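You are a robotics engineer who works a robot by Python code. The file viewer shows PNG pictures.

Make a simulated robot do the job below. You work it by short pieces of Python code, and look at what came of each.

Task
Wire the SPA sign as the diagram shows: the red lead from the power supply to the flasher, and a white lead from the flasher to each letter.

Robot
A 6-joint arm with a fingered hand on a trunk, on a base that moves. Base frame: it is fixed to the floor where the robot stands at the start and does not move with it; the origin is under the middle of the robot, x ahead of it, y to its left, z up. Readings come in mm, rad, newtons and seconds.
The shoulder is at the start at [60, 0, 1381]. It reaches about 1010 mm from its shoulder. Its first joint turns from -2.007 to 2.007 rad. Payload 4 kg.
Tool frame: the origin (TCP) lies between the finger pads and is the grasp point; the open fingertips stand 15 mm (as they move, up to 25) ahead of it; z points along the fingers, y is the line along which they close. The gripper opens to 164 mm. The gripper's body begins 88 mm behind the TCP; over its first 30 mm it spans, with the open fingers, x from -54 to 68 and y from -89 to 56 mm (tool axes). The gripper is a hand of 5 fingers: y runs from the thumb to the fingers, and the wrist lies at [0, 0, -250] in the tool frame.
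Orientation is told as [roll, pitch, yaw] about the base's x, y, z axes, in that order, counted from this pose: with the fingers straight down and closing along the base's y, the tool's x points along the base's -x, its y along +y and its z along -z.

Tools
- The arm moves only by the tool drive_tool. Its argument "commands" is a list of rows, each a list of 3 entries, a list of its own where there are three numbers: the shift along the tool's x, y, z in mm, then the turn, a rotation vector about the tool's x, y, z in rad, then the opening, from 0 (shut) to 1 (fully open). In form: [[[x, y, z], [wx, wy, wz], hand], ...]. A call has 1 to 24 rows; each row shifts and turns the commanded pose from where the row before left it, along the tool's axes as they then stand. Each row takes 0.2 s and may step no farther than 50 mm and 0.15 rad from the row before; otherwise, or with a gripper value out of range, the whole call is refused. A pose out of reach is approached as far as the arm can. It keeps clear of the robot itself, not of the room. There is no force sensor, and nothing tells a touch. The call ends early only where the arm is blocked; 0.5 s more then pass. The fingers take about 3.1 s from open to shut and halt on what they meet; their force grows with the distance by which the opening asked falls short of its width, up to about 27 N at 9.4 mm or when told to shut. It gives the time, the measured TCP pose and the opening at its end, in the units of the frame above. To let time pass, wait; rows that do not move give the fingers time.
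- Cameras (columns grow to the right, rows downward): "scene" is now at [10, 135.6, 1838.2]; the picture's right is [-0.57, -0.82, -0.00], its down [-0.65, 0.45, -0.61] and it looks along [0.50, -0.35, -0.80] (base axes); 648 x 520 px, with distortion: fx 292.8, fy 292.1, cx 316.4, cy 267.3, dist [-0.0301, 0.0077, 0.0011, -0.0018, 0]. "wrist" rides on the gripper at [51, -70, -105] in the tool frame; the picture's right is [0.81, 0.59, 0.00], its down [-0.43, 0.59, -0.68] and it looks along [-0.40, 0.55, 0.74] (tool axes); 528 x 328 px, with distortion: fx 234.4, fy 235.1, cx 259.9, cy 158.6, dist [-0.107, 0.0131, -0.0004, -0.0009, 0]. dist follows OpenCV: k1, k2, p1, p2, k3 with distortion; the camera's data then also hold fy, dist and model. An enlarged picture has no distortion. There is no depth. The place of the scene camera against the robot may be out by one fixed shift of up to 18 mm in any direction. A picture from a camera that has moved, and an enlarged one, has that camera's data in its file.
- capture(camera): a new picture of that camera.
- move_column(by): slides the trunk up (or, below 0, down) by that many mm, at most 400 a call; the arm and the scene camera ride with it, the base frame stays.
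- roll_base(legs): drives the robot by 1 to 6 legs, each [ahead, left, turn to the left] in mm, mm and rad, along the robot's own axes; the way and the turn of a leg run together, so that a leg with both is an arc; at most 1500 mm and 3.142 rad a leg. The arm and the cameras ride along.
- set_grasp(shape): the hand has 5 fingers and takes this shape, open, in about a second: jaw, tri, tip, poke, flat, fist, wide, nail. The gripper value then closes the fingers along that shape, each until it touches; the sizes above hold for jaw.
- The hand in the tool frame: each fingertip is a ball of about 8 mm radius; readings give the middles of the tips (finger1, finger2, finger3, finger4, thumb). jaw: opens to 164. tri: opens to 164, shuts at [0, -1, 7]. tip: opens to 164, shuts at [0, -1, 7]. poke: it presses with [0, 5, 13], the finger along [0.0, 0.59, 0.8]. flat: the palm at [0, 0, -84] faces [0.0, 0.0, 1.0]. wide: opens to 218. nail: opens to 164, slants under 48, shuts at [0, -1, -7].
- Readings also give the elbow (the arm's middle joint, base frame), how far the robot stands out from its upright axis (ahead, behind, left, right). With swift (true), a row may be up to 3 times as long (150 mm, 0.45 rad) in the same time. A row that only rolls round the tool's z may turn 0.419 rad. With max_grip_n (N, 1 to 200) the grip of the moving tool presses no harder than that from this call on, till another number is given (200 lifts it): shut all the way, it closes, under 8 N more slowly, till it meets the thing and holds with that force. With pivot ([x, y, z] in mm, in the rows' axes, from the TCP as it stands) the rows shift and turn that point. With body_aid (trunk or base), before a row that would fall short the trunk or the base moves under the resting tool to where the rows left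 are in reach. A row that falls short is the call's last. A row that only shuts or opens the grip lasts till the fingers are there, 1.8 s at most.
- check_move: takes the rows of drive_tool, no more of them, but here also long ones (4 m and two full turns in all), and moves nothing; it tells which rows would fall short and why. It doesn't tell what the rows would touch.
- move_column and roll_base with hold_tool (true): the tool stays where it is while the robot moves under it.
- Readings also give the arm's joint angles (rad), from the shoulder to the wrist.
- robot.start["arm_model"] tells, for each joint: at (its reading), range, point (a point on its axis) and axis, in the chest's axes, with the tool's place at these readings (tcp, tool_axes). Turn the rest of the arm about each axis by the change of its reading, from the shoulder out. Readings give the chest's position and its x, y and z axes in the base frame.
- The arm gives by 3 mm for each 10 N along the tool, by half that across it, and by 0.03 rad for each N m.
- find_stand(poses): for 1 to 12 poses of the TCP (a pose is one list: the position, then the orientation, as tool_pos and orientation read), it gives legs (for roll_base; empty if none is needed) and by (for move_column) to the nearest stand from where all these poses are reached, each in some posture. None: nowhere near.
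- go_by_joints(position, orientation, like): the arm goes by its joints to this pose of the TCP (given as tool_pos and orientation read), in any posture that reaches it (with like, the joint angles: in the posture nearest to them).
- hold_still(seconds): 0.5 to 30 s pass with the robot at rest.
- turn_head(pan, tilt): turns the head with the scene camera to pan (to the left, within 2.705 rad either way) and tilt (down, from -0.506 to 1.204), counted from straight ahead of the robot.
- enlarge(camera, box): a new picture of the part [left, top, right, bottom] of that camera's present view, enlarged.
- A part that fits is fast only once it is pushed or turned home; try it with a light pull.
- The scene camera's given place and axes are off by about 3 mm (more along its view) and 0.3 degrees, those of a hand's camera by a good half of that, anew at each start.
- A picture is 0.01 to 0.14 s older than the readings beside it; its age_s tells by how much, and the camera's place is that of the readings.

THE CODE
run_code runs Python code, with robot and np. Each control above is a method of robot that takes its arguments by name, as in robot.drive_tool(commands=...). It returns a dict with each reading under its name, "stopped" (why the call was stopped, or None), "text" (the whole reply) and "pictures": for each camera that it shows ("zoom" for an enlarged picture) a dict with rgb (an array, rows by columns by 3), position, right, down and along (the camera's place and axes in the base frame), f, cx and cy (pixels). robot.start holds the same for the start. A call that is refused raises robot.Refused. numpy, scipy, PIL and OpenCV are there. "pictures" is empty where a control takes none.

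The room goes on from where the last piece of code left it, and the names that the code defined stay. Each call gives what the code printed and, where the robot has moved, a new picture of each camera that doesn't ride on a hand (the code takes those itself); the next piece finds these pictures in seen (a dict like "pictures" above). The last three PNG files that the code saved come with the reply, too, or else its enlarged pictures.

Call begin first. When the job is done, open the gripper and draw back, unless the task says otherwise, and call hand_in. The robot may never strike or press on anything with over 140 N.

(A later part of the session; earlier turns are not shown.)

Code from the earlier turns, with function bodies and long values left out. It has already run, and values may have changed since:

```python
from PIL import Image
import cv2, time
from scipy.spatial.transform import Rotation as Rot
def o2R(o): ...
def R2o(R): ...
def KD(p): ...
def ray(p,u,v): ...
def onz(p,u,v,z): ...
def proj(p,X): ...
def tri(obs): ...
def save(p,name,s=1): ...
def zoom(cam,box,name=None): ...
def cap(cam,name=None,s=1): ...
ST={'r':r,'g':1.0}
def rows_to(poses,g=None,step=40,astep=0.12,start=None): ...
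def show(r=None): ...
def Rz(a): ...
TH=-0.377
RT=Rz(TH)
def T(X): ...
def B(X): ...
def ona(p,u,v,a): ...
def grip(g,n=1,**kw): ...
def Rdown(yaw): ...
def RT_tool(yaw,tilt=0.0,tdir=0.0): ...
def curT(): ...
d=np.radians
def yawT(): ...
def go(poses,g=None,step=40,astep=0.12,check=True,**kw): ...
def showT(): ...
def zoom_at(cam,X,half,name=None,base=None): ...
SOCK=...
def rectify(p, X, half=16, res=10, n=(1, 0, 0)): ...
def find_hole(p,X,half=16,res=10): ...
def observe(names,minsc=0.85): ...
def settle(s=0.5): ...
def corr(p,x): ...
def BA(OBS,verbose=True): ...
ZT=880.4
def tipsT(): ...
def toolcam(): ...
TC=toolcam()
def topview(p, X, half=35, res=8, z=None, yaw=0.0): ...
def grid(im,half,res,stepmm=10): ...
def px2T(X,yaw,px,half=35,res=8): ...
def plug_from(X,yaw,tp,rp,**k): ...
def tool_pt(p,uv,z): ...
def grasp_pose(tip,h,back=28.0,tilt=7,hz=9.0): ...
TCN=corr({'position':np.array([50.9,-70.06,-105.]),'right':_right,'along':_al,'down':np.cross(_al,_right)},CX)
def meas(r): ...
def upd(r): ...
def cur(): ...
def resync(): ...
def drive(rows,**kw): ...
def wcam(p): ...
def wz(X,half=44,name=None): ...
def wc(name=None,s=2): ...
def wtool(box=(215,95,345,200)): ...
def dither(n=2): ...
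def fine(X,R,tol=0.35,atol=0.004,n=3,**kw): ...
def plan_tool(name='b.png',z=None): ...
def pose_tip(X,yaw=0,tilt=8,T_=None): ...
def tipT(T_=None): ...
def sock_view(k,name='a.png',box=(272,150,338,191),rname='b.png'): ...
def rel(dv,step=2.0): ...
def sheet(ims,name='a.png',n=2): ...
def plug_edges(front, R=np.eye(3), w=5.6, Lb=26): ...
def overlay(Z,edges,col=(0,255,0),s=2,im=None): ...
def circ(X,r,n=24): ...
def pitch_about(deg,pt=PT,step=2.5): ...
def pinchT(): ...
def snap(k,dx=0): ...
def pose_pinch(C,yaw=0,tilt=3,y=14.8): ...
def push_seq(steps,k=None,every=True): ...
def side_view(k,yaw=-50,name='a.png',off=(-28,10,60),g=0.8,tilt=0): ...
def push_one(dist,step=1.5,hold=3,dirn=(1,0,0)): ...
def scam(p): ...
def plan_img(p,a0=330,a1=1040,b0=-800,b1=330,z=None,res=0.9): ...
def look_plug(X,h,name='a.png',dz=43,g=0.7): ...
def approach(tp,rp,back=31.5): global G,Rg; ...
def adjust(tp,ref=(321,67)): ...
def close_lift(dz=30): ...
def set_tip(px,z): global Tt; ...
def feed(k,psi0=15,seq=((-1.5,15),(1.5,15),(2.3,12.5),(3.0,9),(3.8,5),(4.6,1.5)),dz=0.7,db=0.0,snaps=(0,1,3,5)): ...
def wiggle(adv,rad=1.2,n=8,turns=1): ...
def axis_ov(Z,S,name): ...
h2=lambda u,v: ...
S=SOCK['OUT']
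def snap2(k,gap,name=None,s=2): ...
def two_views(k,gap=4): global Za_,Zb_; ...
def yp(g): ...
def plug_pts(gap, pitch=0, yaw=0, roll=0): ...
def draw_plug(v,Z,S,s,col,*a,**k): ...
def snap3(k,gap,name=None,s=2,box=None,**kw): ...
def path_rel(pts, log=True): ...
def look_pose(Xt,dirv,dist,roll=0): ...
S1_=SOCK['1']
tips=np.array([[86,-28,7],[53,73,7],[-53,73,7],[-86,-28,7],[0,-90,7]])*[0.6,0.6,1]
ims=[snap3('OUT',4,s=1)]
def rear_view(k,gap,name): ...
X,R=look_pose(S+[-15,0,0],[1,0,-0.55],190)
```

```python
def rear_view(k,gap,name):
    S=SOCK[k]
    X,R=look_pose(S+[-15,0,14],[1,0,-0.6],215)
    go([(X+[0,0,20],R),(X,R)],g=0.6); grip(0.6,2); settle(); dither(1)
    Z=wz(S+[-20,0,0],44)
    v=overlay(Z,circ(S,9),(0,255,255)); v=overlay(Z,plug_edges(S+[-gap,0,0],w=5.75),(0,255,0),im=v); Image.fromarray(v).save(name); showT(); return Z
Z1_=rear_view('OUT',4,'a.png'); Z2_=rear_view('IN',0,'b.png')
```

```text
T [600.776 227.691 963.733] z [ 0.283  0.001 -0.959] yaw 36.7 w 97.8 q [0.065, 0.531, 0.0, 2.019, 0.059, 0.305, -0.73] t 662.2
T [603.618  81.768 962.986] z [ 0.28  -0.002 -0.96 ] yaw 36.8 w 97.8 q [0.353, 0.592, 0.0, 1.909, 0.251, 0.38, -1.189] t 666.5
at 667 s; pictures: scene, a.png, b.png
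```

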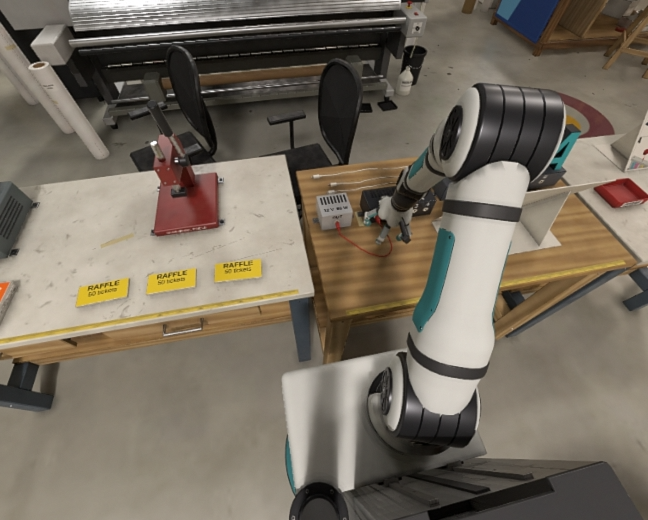

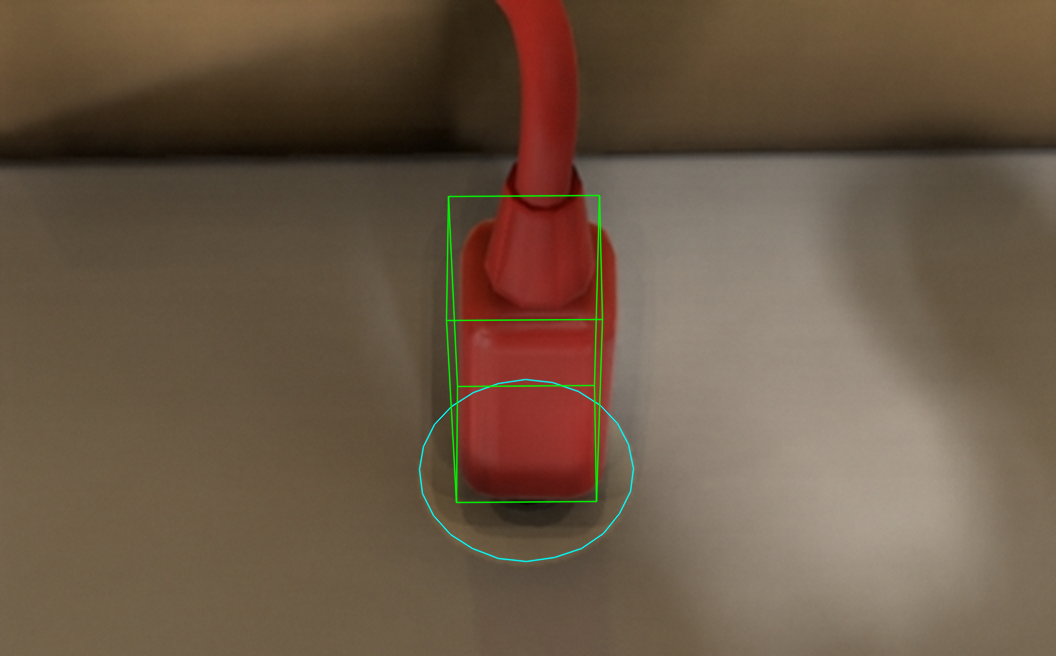

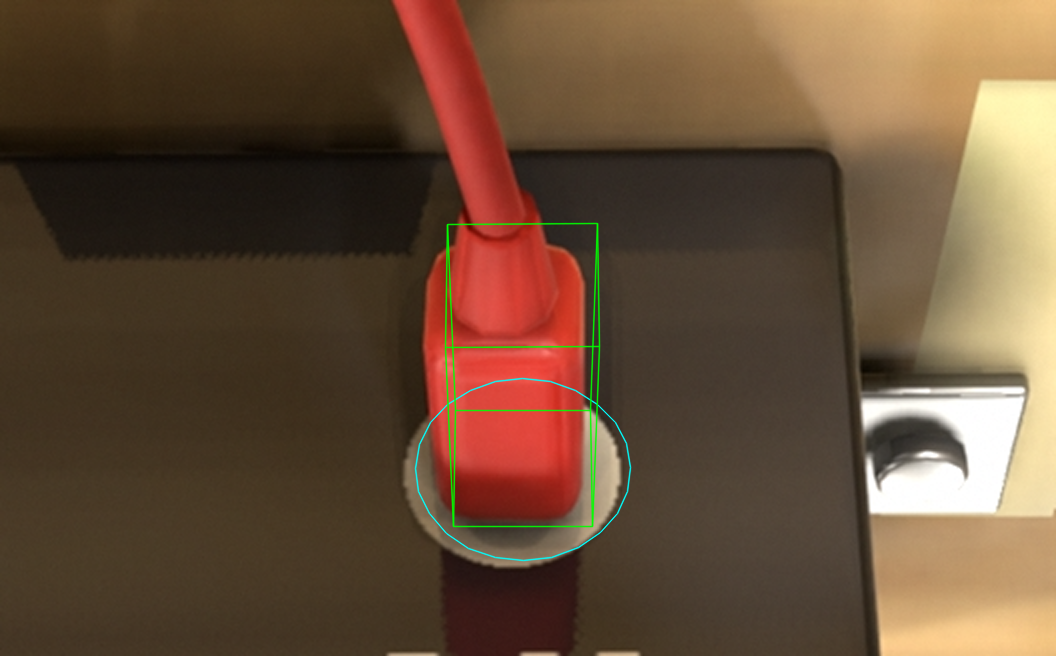

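```python
S=SOCK['OUT']; BOX=(244,136,348,201)
go([([620,150,990],RT_tool(d(20),d(10),0)),(S+np.array([-60,0,55]),RT_tool(0,d(8),0))],g=0.4); grip(0.22,2)
PT=np.array([0,yp(0.115),7.])
X,R=pose_pinch(S+[-38.5,1.0,2.2],tilt=8,y=PT[1]); go([(X+[0,0,16],R)],step=8); settle(); dither(3); fine(X+[0,0,16],R)
go([(X,R)],step=5); settle(); fine(X,R); ims=[snap3('OUT',4,s=1)]
grip(0.115,3); settle(); ims.append(snap3('OUT',4,s=1))
rel([1.5,0,0]); grip(0.09,3); PT=np.array([0,yp(0.09),7.]); settle(); ims.append(snap3('OUT',4,s=1))
rel([1.5,0,0]); ims.append(snap3('OUT',4,s=1))
sheet(ims)
```

```text
pinch-sock [-38.187   0.989   2.323] inn [0.722 0.034 0.366] [[15.6, 20.6, 5.3], [-14.3, 21.0, 6.2]]
pinch-sock [-38.045   0.991   2.409] inn [ 0.568 -0.063  0.248] [[11.3, 14.5, 7.1], [-11.3, 13.7, 6.0]]
pinch-sock [-38.351   0.638   1.739] inn [-1.968 -1.028 -0.272] [[8.9, 13.0, 7.1], [-9.4, 12.9, 6.7]]
pinch-sock [-37.068   0.57    1.606] inn [-0.437 -0.255 -0.475] [[9.6, 12.7, 6.4], [-9.7, 12.7, 5.9]]
at 686 s; pictures: scene, a.png
```

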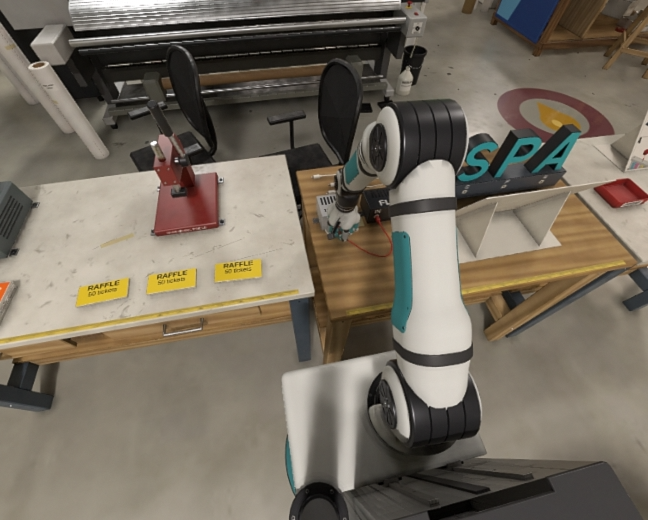

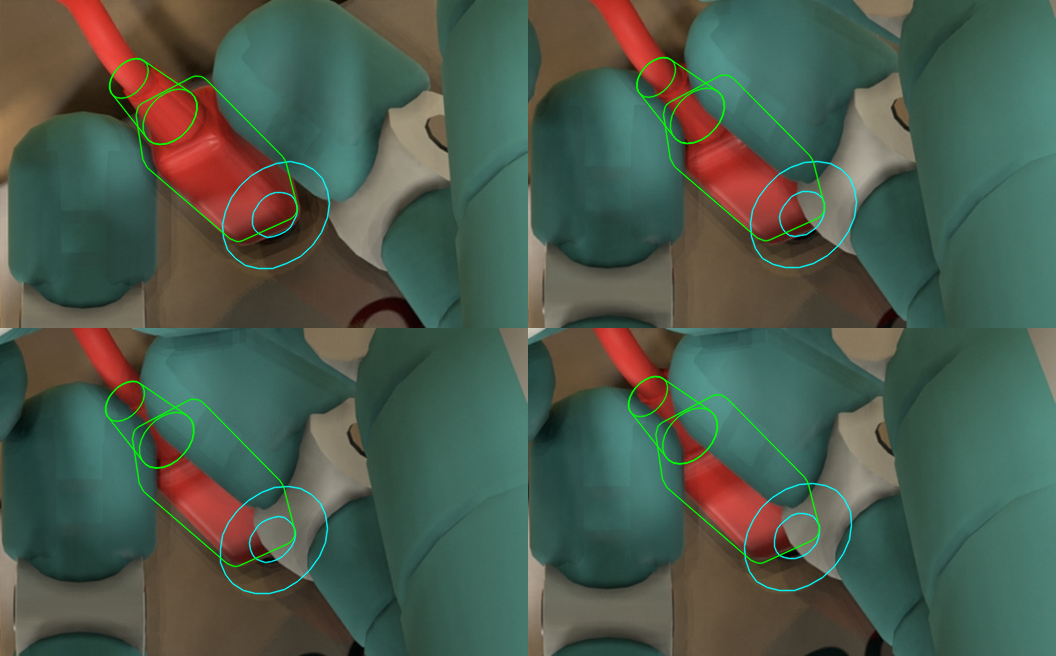

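```python
ims=[]
path_rel([[0.5,-0.9,0]]); ims.append(snap3('OUT',4,s=1))
lag=path_rel([[i,0,0] for i in range(1,8)]+[[7,0,0]]*3); resync(); ims.append(snap3('OUT',0,s=1))
sheet(ims)
```

```text
cmd [ 0.5 -0.9  0. ] lag [-0.198 -0.675  0.512] [[11.0, 12.0, 6.8], [-9.2, 12.3, 4.9]] None
pinch-sock [-36.568  -0.33    1.606] inn [-0.437 -0.255 -0.475] [[11.0, 12.0, 6.8], [-9.2, 12.3, 4.9]]
cmd [7. 0. 0.] lag [ 0.811  1.147 -0.388] [[9.4, 10.5, 6.0], [-10.0, 11.8, 5.6]] None
pinch-sock [-30.403  -1.458   1.924] inn [-0.811 -1.147  0.388] [[9.4, 10.5, 6.0], [-10.0, 11.8, 5.6]]
at 689 s; pictures: scene, a.png
```

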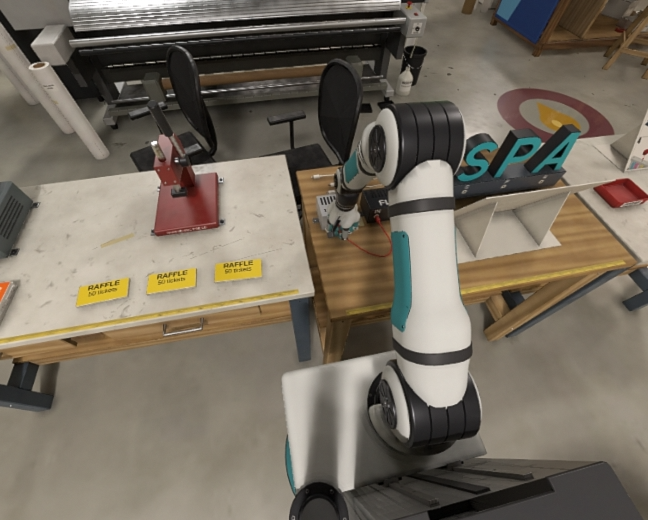

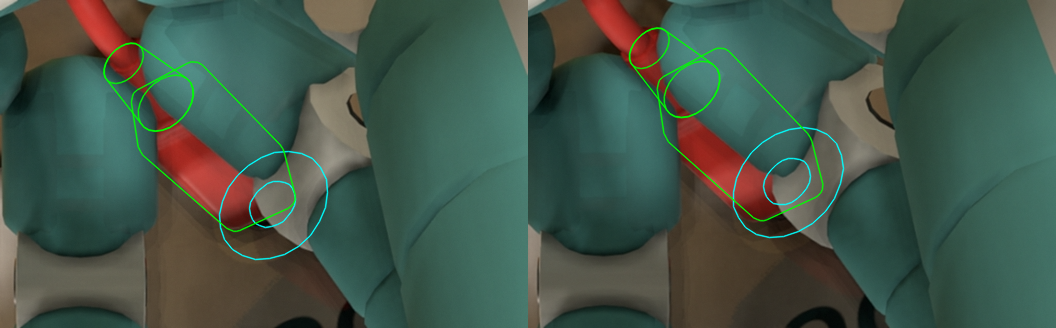

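```python
path_rel([[1,0,0],[2,0,0],[2,0,0]]); path_rel([[-2,0,0],[-4.5,0,0]])
grip(0.24,3); settle(); resync(); rel([-4,0,4],step=4); rel([-5,0,35],step=8)
Z=side_view('OUT')
```

```text
cmd [2. 0. 0.] lag [ 2.633 -0.499  1.299] [[9.4, 10.5, 6.0], [-9.1, 12.0, 6.9]] None
cmd [-4.5  0.   0. ] lag [ 1.546 -1.514  2.099] [[9.3, 15.0, 6.8], [-9.3, 14.7, 6.8]] None
at 699 s; pictures: scene, a.png
```

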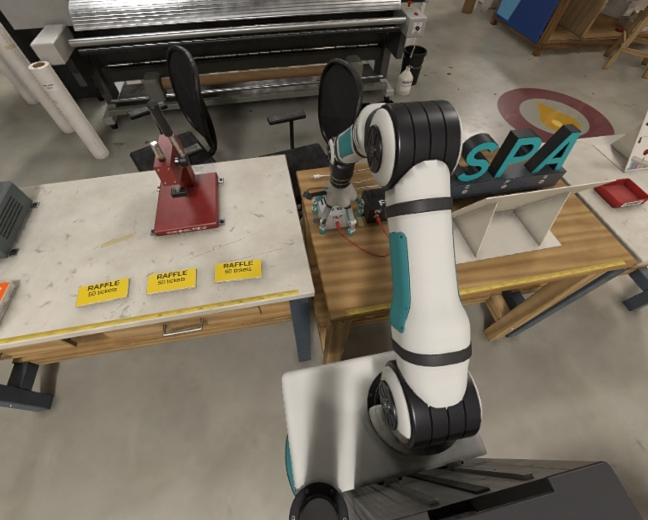

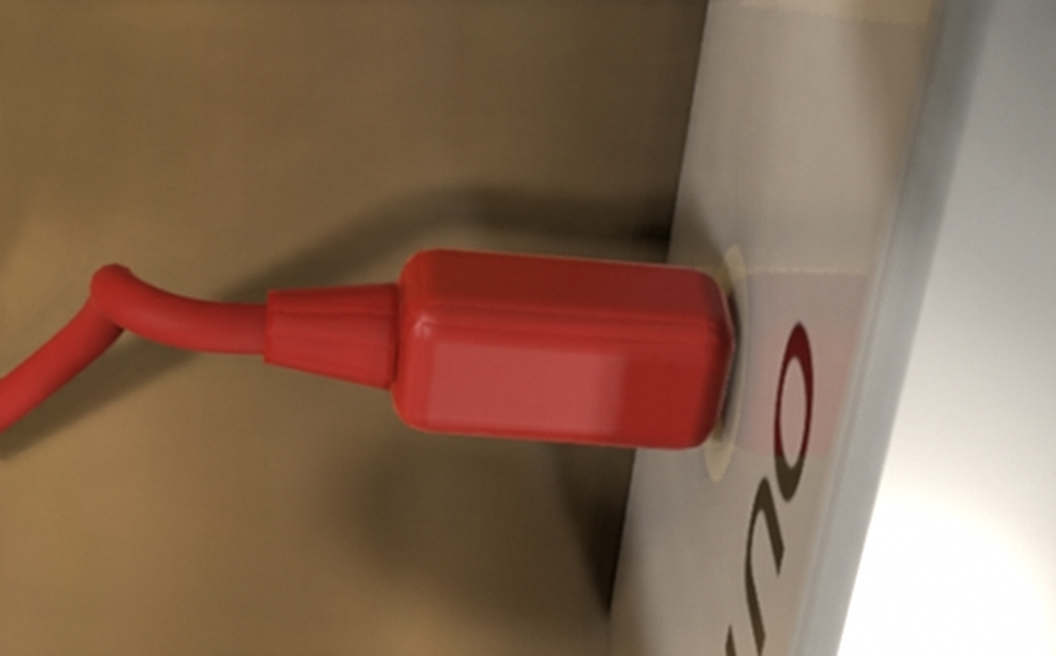

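```python
def straddle(k,gap,db=0.0,dz=1.5,tilt=8,above=16):
    global PT,BOX
    S=SOCK[k]; BOX=(244,128,348,193); PT=np.array([0,yp(0.115),7.])
    X,R=pose_pinch(S+[-34.5-gap,db,dz],tilt=tilt,y=PT[1])
    if above:
        go([(X+[0,0,above],R)],step=8); settle(); dither(3); fine(X+[0,0,above],R)
    go([(X,R)],step=5); settle(); fine(X,R); ims=[snap3(k,gap,s=1)]
    grip(0.115,3); settle(); ims.append(snap3(k,gap,s=1))
    rel([1.5,0,0]); grip(0.09,3); PT=np.array([0,yp(0.09),7.]); settle()
    rel([1.5,0,0]); ims.append(snap3(k,gap,s=1))
    return ims
def shove(k,n):
    path_rel([[i,0,0] for i in range(1,n+1)]+[[n,0,0]]*3); resync(); return snap3(k,0,s=1)
def let_go():
    path_rel([[-2,0,0],[-4.5,0,0]]); grip(0.24,3); settle(); resync(); rel([-4,0,4],step=4); rel([-5,0,35],step=8)
go([([640,150,990],RT_tool(d(-20),d(5),0)),(SOCK['IN']+np.array([-55,0,55]),RT_tool(0,d(8),0))],g=0.4); grip(0.22,2)
ims=straddle('IN',0,db=-0.8); ims.append(shove('IN',4)); sheet(ims,'b.png')
let_go(); Z=side_view('IN')
```

```text
pinch-sock [-34.501  -0.887   1.523] inn [ 0.017 -0.401  0.185] [[15.1, 20.4, 6.2], [-15.3, 20.6, 6.4]]
pinch-sock [-34.625  -0.938   1.577] inn [-0.339 -0.034  0.211] [[9.9, 11.6, 4.8], [-10.3, 12.6, 5.1]]
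pinch-sock [-33.175  -1.21    1.045] inn [-0.684 -0.081 -0.966] [[10.2, 9.5, 4.6], [-7.8, 9.0, 4.6]]
cmd [4. 0. 0.] lag [ 2.006 -1.277 -0.563] [[9.4, 9.3, 4.8], [-9.5, 8.7, 4.8]] None
pinch-sock [-31.19    0.072   1.564] inn [-2.006  1.277  0.563] [[9.4, 9.3, 4.8], [-9.5, 8.7, 4.8]]
cmd [-4.5  0.   0. ] lag [-1.758  1.509  0.498] [[9.4, 11.5, 5.7], [-10.8, 11.3, 5.3]] None
at 731 s; pictures: scene, b.png, a.png
```

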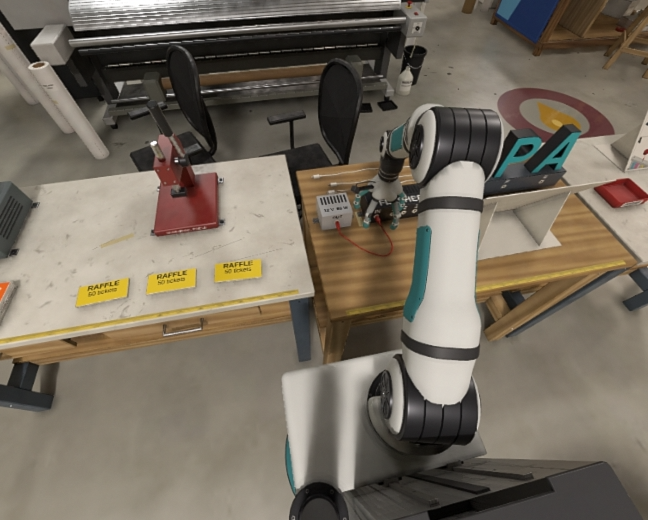

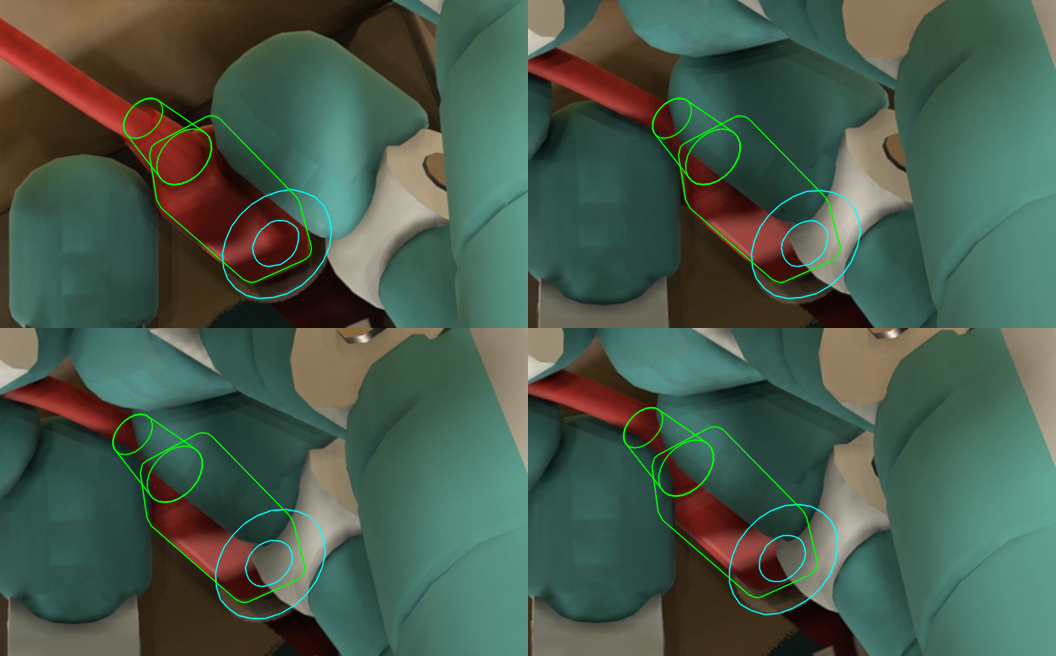

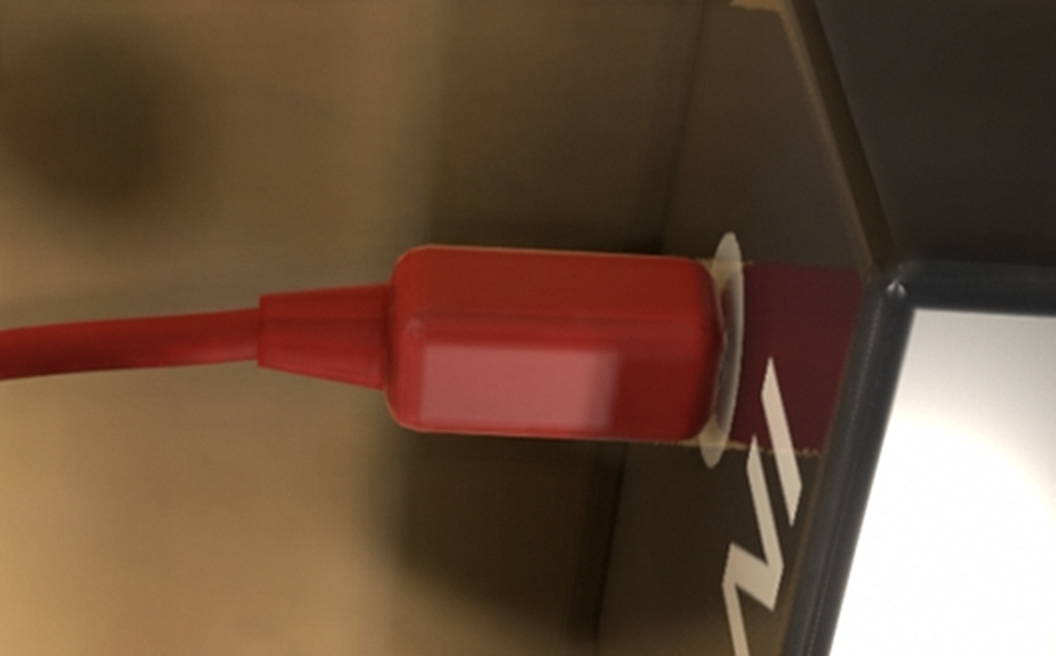

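```python
go([([560,120,1100],RT_tool(d(-10))),([480,200,1200],RT_tool(0))],g=0.5)
def base_move(legs,**kw):
    r=robot.roll_base(legs=legs,**kw); ST['r']=r; resync()
    print('stopped',r['stopped'],'chest',T(r['chest position']),'hd',r['robot x, y, heading']); return r
def col(by,**kw):
    r=robot.move_column(by=by,**kw); ST['r']=r; resync(); print('chest',T(r['chest position']),r['stopped']); return r
col(150); showT()
base_move([[0,-560,0]]); showT()
r=robot.turn_head(pan=-0.1,tilt=1.1)
Sx=scam(cap('scene','a.png',1.5))
```

```text
chest [  -0.193  252.028 1382.2  ] None
T [ 482.488  198.561 1353.577] z [-0.003  0.003 -1.   ] yaw 0.2 w 81.6 q [0.138, 0.007, 0.0, 1.986, 0.003, 1.15, -0.134] t 736.0
stopped None chest [   8.096 -312.463 1381.8  ] hd [-109.8, -295.1, -0.358]
T [ 491.244 -359.281 1354.397] z [-0.002  0.002 -1.   ] yaw 0.8 w 81.6 q [0.138, 0.007, 0.0, 1.984, 0.003, 1.152, -0.134] t 739.5
at 741 s; pictures: scene, a.png
```

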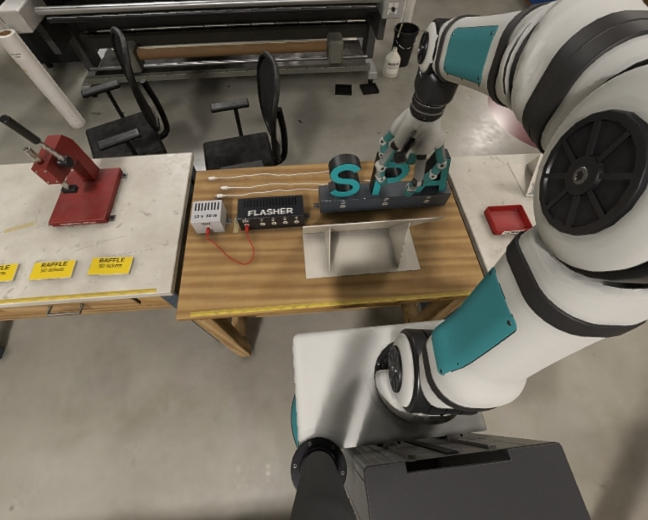

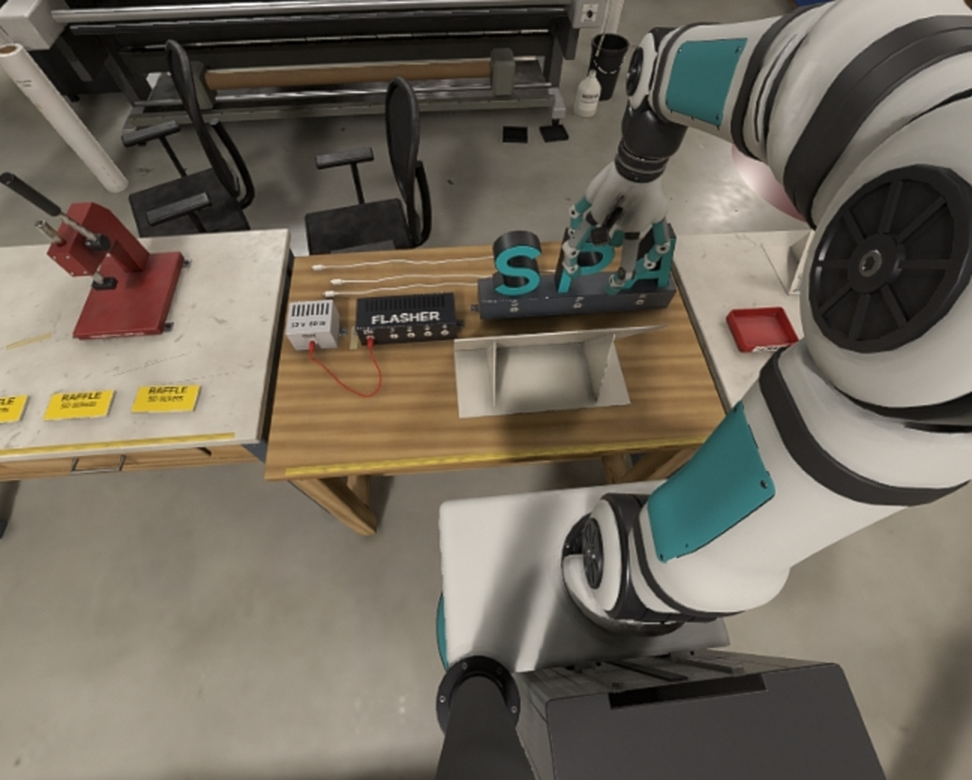

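```python
def hand_pts(g):
    r=8+82*g
    rp=np.interp(r,[8,19,30,74,90],[33,49,59,76,78]); rd=np.interp(r,[8,19,30,74,90],[21,36,47,78,86])
    P_=[]
    for a in d(np.array([-18,54,126,198,270.])):
        e=np.array([np.cos(a),np.sin(a),0]); k=6 if a>4.5 else 0
        J=[e*r+[0,0,7],e*(rd+k/2)+[0,0,-12],e*(rp+k)+[0,0,-40],e*(56 if k==0 else 48)+[0,0,-88]]
        for i in range(3):
            for t in (0,0.33,0.67): P_.append([*(J[i]*(1-t)+J[i+1]*t),8.5 if i==0 and t==0 else 10])
        P_.append([*J[3],11])
    for z,rr in [(-110,56),(-135,50),(-170,36),(-200,38),(-230,42),(-255,50)]: P_.append([0,0,z,rr])
    P_.append([55,-76,-113,22]); P_.append([42,-58,-135,14])
    return np.array(P_)
def dbox(X,lo,hi):
    q=np.maximum(np.array(lo)-X,X-np.array(hi)); return np.linalg.norm(np.maximum(q,0),axis=1)+np.minimum(q.max(1),0)
CARD=dict(a0=656,a1=502,z1=1143,b0=-545,b1=-127)
def clear(X,R,g):
    H=hand_pts(g); Pw=np.array(X)+H[:,:3]@(RT.T@R).T; out={}
    out['table']=Pw[:,2]-ZT
    out['psu']=dbox(Pw,[685.6,175,800],[788,282,953]); out['flasher']=dbox(Pw,[687.5,-138,800],[789,112,953])
    out['sign']=dbox(Pw,[SOCK['P'][0],-715,800],[836,-203,950]); out['letters']=dbox(Pw,[759,-700,940],[820,-220,1122])
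    c=CARD; u=np.array([c['a1']-c['a0'],c['z1']-ZT]); Lc=np.linalg.norm(u); u/=Lc
    Q=np.stack([(Pw[:,0]-c['a0'])*u[0]+(Pw[:,2]-ZT)*u[1],Pw[:,1],(Pw[:,0]-c['a0'])*u[1]-(Pw[:,2]-ZT)*u[0]],1)
    out['card']=dbox(Q,[0,c['b0'],-3],[Lc,c['b1'],0])
    out['ribs']=np.minimum(dbox(Pw,[470,-214,800],[540,-206,1090]),dbox(Pw,[470,-466,800],[540,-458,1090]))
    return {k:round(float((v-H[:,3]).min()),1) for k,v in out.items()}
def path_clear(poses,g,start=None):
    p,R=curT() if start is None else (start[0],RT.T@start[1]); R=RT@R; m={}
    for q in poses:
        w=Rot.from_matrix(R.T@q[1]).as_rotvec()
        for t in np.linspace(0,1,15)[1:]:
            c=clear(p+(np.array(q[0])-p)*t,R@Rot.from_rotvec(w*t).as_matrix(),g)
            for k,v in c.items(): m[k]=min(m.get(k,1e9),v)
        p,R=np.array(q[0],float),q[1]
    return m
def sgo(poses,g=None,margin=6,**kw):
    gg=ST['g'] if g is None else g
    for g_ in {gg,ST['g']}:
        m=path_clear(poses,g_)
        if min(m.values())<margin: print(m); raise RuntimeError('too close')
    return go(poses,g=g,**kw)
print(clear(*pose_pinch(SOCK['OUT']+[-25,0,4.2],tilt=8,y=15.7),0.14))
for k in 'SPA': print(k,SOCK[k])
print(clear([665,-291,1020],RT_tool(d(36),d(10),0),0.45))
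print(clear([672,-350,985],RT_tool(d(60),d(8),0),0.4))
print(clear([672,-250,985],RT_tool(d(10),d(8),0),0.4))
print(clear(*pose_pinch(SOCK['P']+[-21,0,3],tilt=17,y=15.7),0.14))
print(clear(*pose_pinch(SOCK['P']+[-45,0,3],tilt=17,y=15.7),0.27))
```

```text
{'table': 25.5, 'psu': 1.7, 'flasher': 78.4, 'sign': 392.7, 'letters': 408.7, 'card': 291.6, 'ribs': 376.4}
S [ 747 -291  915]
P [ 747 -460  915]
A [ 747 -629  915]
{'table': 117.9, 'psu': 409.0, 'flasher': 116.9, 'sign': 71.3, 'letters': 27.2, 'card': 7.8, 'ribs': 60.2}
{'table': 83.6, 'psu': 458.3, 'flasher': 155.1, 'sign': 41.3, 'letters': 25.4, 'card': 8.6, 'ribs': 54.5}
{'table': 83.6, 'psu': 368.5, 'flasher': 75.5, 'sign': 41.7, 'letters': 26.3, 'card': 8.8, 'ribs': 10.7}
{'table': 18.8, 'psu': 566.2, 'flasher': 262.5, 'sign': 2.7, 'letters': 13.5, 'card': -4.0, 'ribs': 60.5}
{'table': 15.7, 'psu': 569.6, 'flasher': 257.7, 'sign': 18.9, 'letters': 30.1, 'card': -22.3, 'ribs': 43.9}
at 741 s; pictures: none, as the robot has not moved
```

```python
def observe(names,minsc=0.85):
    base=wcam(dict(TC,rgb=np.zeros((328,528,3),np.uint8))); out=[]
    for k in names:
        u,v=proj(base,B(SOCK[k]))[0]
        if not(20<u<508 and 15<v<270): continue
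        z=wz(SOCK[k],44)
        Y,sc,im,uv=find_hole(z,SOCK[k])
        if sc>minsc:
            OB2.append((k,{kk:vv for kk,vv in z.items() if kk!='rgb'},uv,None)); print('  ',k,Y,round(sc,2)); out.append(im)
        else: print('  miss',k,round(sc,2))
    return out
OB2=[]; ims=[]
base_move([[70,-130,0]])
go([([640,-300,1260],RT_tool(d(20),d(10),0))],g=0.45); grip(0.45,2)
def vis(k,X,R):
    Xt=(RT.T@R).T@(SOCK[k]-np.array(X)); return proj(dict(TC,**TCN),Xt)[0]
for k in 'SPA':
    b=SOCK[k][1]
    for X,y,t in [([670,b+10,1030],36,6),([672,b+45,1000],5,5),([672,b-45,1000],66,5),([680,b+70,1010],-25,3)]:
        R=RT_tool(d(y),d(t),0); print(k,X,y,min(clear(X,R,0.45).values()),vis(k,X,R))
```

```text
stopped None chest [  80.178 -441.273 1380.8  ] hd [-91.7, -441.1, -0.36]
S [670, np.int64(-281), 1030] 36 18.8 [251.069 122.918]
S [672, np.int64(-246), 1000] 5 15.0 [256.195 151.192]
S [672, np.int64(-336), 1000] 66 17.8 [264.53  151.131]
S [680, np.int64(-221), 1010] -25 11.0 [277.154 153.941]
P [670, np.int64(-450), 1030] 36 18.8 [251.069 122.918]
P [672, np.int64(-415), 1000] 5 15.0 [256.195 151.192]
P [672, np.int64(-505), 1000] 66 17.8 [264.53  151.131]
P [680, np.int64(-390), 1010] -25 7.6 [277.154 153.941]
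A [670, np.int64(-619), 1030] 36 18.8 [251.069 122.918]
A [672, np.int64(-584), 1000] 5 25.2 [256.195 151.192]
A [672, np.int64(-674), 1000] 66 24.6 [264.53  151.131]
A [680, np.int64(-559), 1010] -25 7.6 [277.154 153.941]
at 745 s; pictures: scene
```

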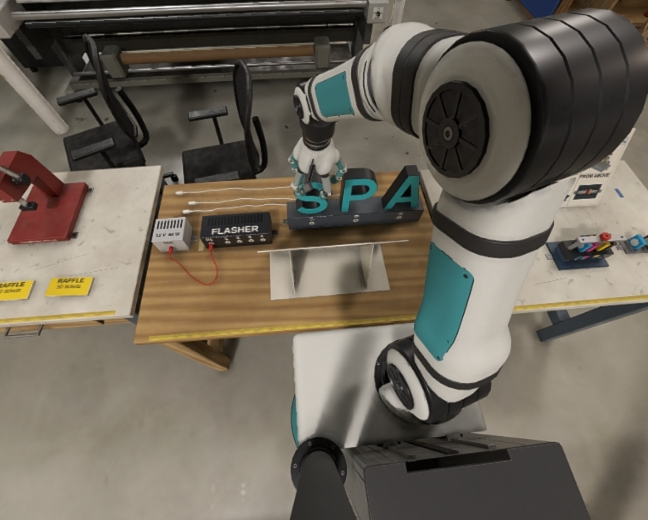

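```python
sgo([([672,-281,1200],RT_tool(d(36),d(6),0))])
for k in 'SPA':
    b=SOCK[k][1]
    for X,y,t in [([672,b+45,1000],5,5),([670,b+10,1030],36,6),([672,b-45,1000],66,5),([672,b-10,985],36,3)]:
        sgo([(X,RT_tool(d(y),d(t),0))],step=25); settle(); dither(1)
        ims+=observe([k])
    if k=='S': wc('b.png')
sheet([cv2.resize(i,(160,160)) for i in ims],'a.png',4)
```

```text
S [ 747.  -291.3  917.6] 0.91
   S [ 747.  -291.7  917.6] 0.86
   S [ 747.  -293.8  917.8] 0.93
  miss S 0.84
   P [ 747.  -460.6  919.1] 0.91
   P [ 747.  -462.3  919.3] 0.91
   P [ 747.  -464.9  919.4] 0.91
  miss P 0.83
   A [ 747.  -629.3  921.4] 0.9
   A [ 747.  -632.4  920.7] 0.91
   A [ 747.  -635.   919.4] 0.92
   A [ 747.  -633.5  920.1] 0.86
at 785 s; pictures: scene, b.png, a.png
```

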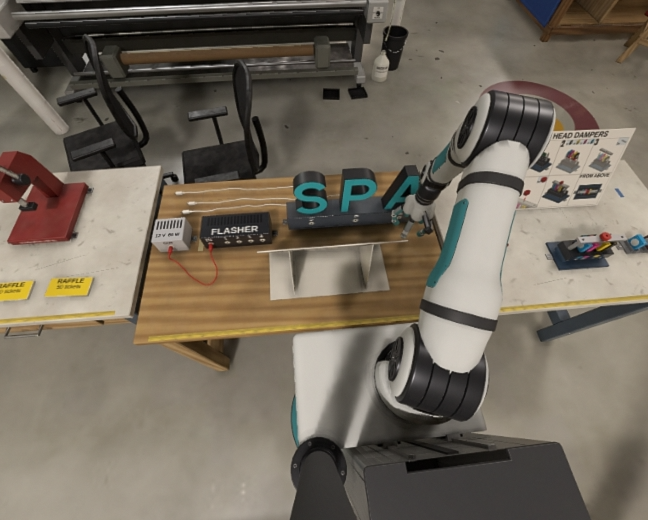

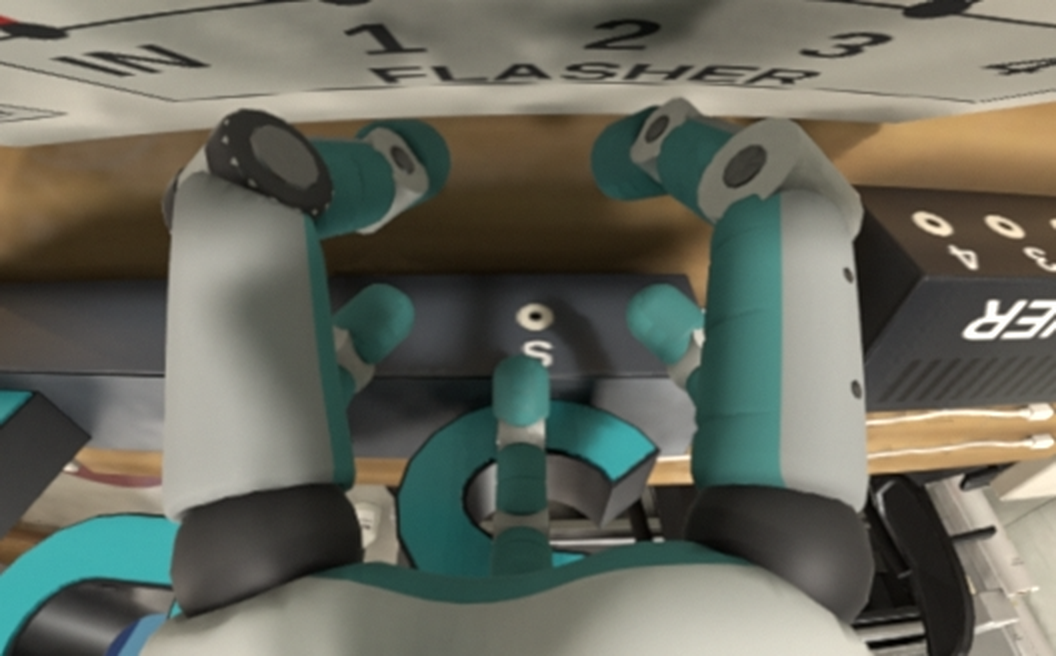

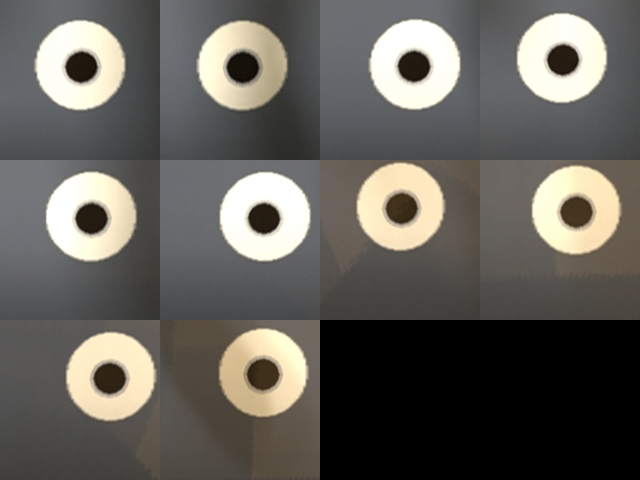

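```python
for k in 'SPA':
    ob=[(o[1],*o[2]) for o in OB2 if o[0]==k]
    X,e=tri(ob); Y=np.mean([T(onz(p,u,v,914.9)) for p,u,v in ob],0)
    print(k,T(X),e,'| z fixed',Y,np.std([T(onz(p,u,v,914.9)) for p,u,v in ob],0))
sgo([([672,-540,1000],RT_tool(d(36),d(3),0))]); settle(); dither(1)
W=wc('a.png')
Image.fromarray(plan_img(W,600,800,-720,-400,z=ZT+0.5,res=3)).save('b.png')
```

```text
S [ 749.28  -292.29   915.056] [0.3, 0.5, 0.3] | z fixed [ 749.417 -292.299  914.9  ] [0.123 0.34  0.   ]
P [ 750.899 -462.703  914.837] [0.1, 0.2, 0.2] | z fixed [ 750.844 -462.69   914.9  ] [0.126 0.111 0.   ]
A [ 752.239 -632.804  914.683] [0.7, 0.0, 0.8, 0.5] | z fixed [ 752.045 -632.896  914.9  ] [0.678 0.253 0.   ]
at 788 s; pictures: scene, a.png, b.png
```

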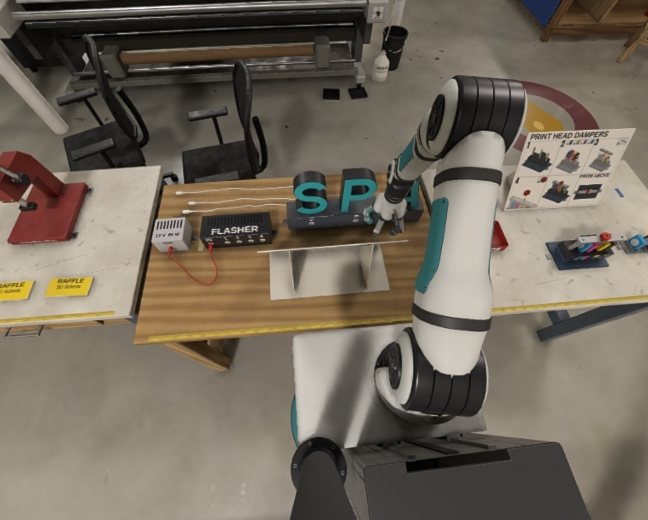

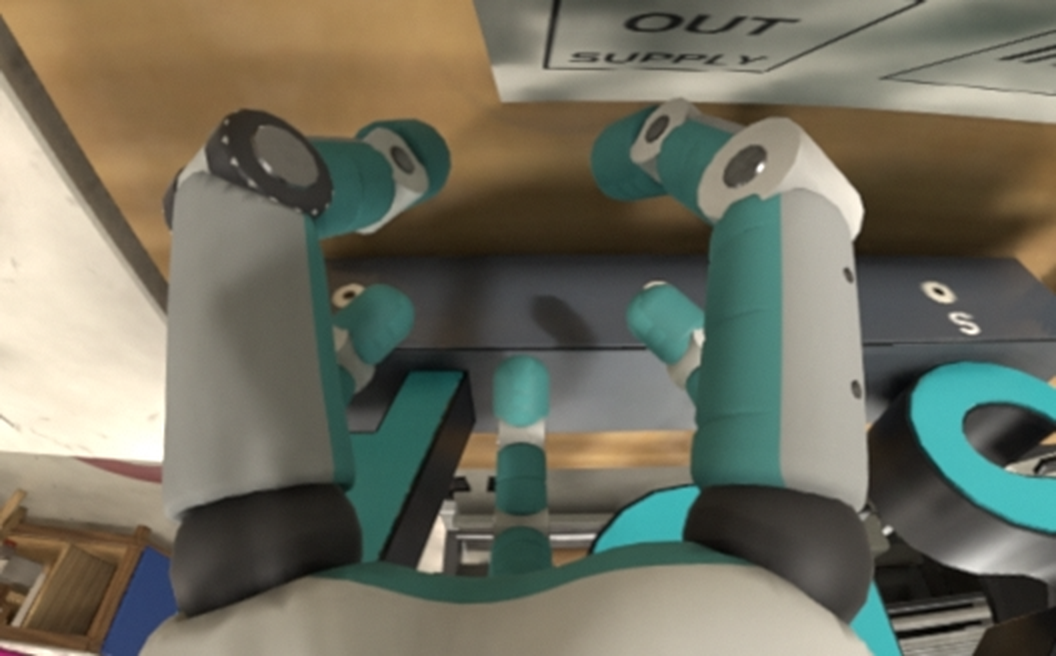

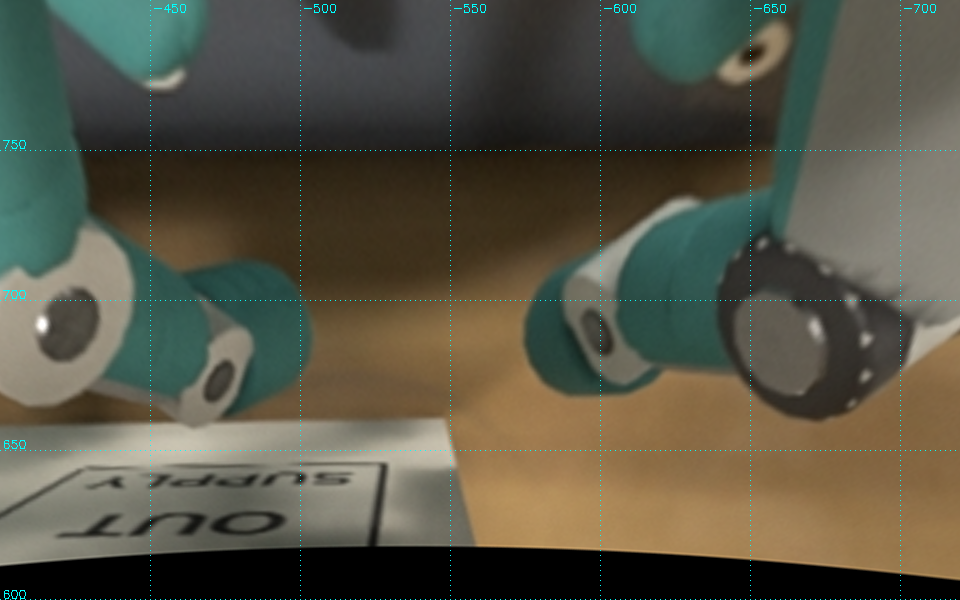

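```python
SOCK['S']=np.array([749.4,-292.3,914.9]); SOCK['P']=np.array([750.9,-462.7,914.9]); SOCK['A']=np.array([752.2,-632.9,914.9])
CARD.update(a0=659,a1=505,b1=-127,b0=-548)
sgo([([668,-520,1260],RT_tool(d(30),d(5),0))])
go([([560,-500,1300],RT_tool(d(0)))])
Sy=scam(cap('scene'))
Zl=scam(zoom('scene',[130,310,300,400],'a.png'))
for uv in [(375/1.5,531/1.5)]: print(T(onz(Sx,*uv,0)))
print(T(onz(Sy,222,370,0)))
Image.fromarray(plan_img(Zl,200,700,-100,450,z=0,res=1.2)).save('b.png')
```

```text
[389.166 248.952   0.   ]
[381.011 286.776   0.   ]
at 792 s; pictures: scene, a.png, b.png
```

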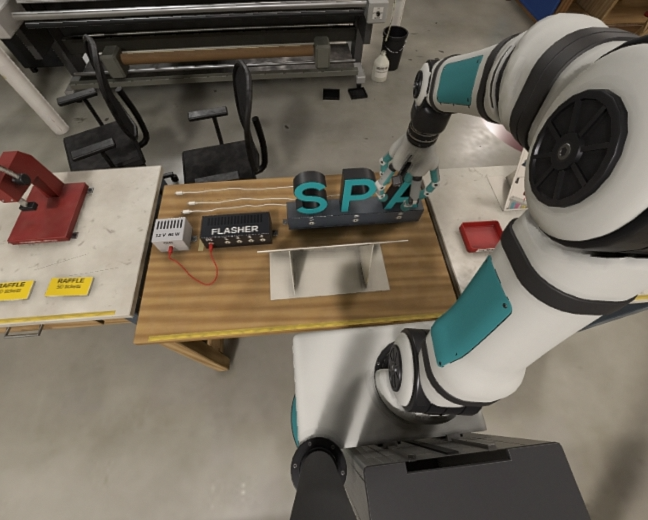

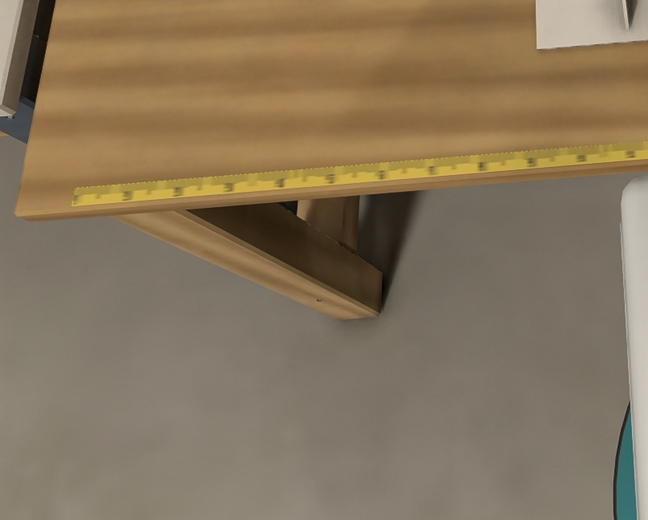

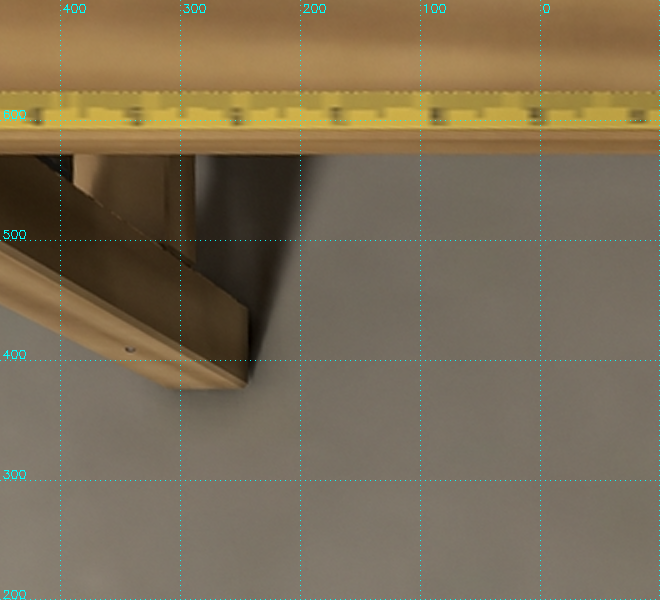

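```python
def base_pose():
    r=ST['r']; ax=np.array(r['chest axes'])
    hs=r['robot x, y, heading']
    return T(r['chest position'])[:2],hs[2]-TH
def base_to(a,b,hd=0.0,**kw):
    c,h=base_pose(); dv=np.array([a,b])-c; Rm=np.array([[np.cos(h),np.sin(h)],[-np.sin(h),np.cos(h)]])
    v=Rm@dv; return base_move([[float(v[0]),float(v[1]),float(hd-h) if abs(hd-h)>0.02 else 0.0]],**kw)
print(base_pose(),ST['r']['chest axes'])
base_to(80,-55); base_to(195,-55); showT()
r=robot.turn_head(pan=0.25,tilt=1.0)
```

```text
(array([  79.806, -441.42 ]), 0.017000000000000015) [[0.9359, -0.3522, -0.0012], [0.3522, 0.9359, -0.0007], [0.0014, 0.0002, 1.0]]
stopped None chest [  79.164  -52.44  1381.5  ] hd [52.5, -78.2, -0.362]
stopped None chest [ 194.747  -56.15  1381.   ] hd [158.4, -124.9, -0.363]
T [ 673.886 -115.8   1300.095] z [-0.003  0.001 -1.   ] yaw 0.2 w 73.7 q [0.159, 0.061, 0.0, 2.066, 0.002, 1.018, -0.148] t 796.6
at 798 s; pictures: scene
```

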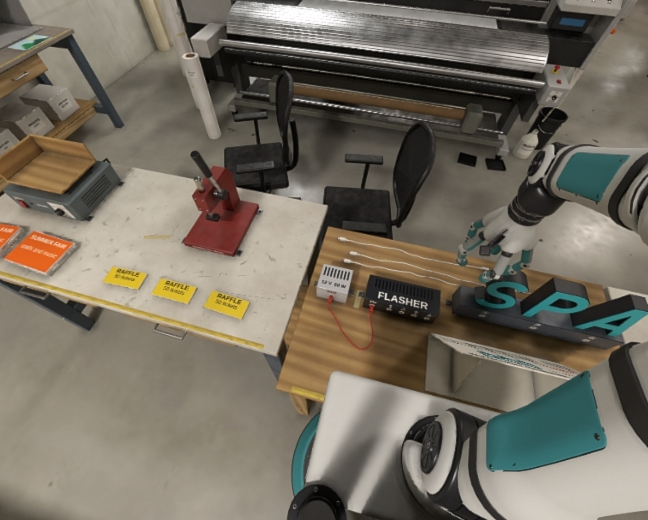

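```python
sgo([([780,100,1150],RT_tool(d(45))),([868,205,1020],RT_tool(d(90)))],g=0.6)
print(clear([868,207,929.4],RT_tool(d(90)),0.6))
LX,LH,Z=look_plug([868,212],d(90),g=0.6); showT(); wc('b.png');
```

```text
{'table': 33.5, 'psu': 6.0, 'flasher': 65.5, 'sign': 324.5, 'letters': 329.0, 'card': 313.7, 'ribs': 411.7}
T [870.161 206.566 929.285] z [ 0.001 -0.002 -1.   ] yaw 89.9 w 98.1 q [-0.389, 1.306, 0.0, 1.038, -0.002, 0.794, -1.166] t 806.3
at 806 s; pictures: scene, a.png, b.png
```

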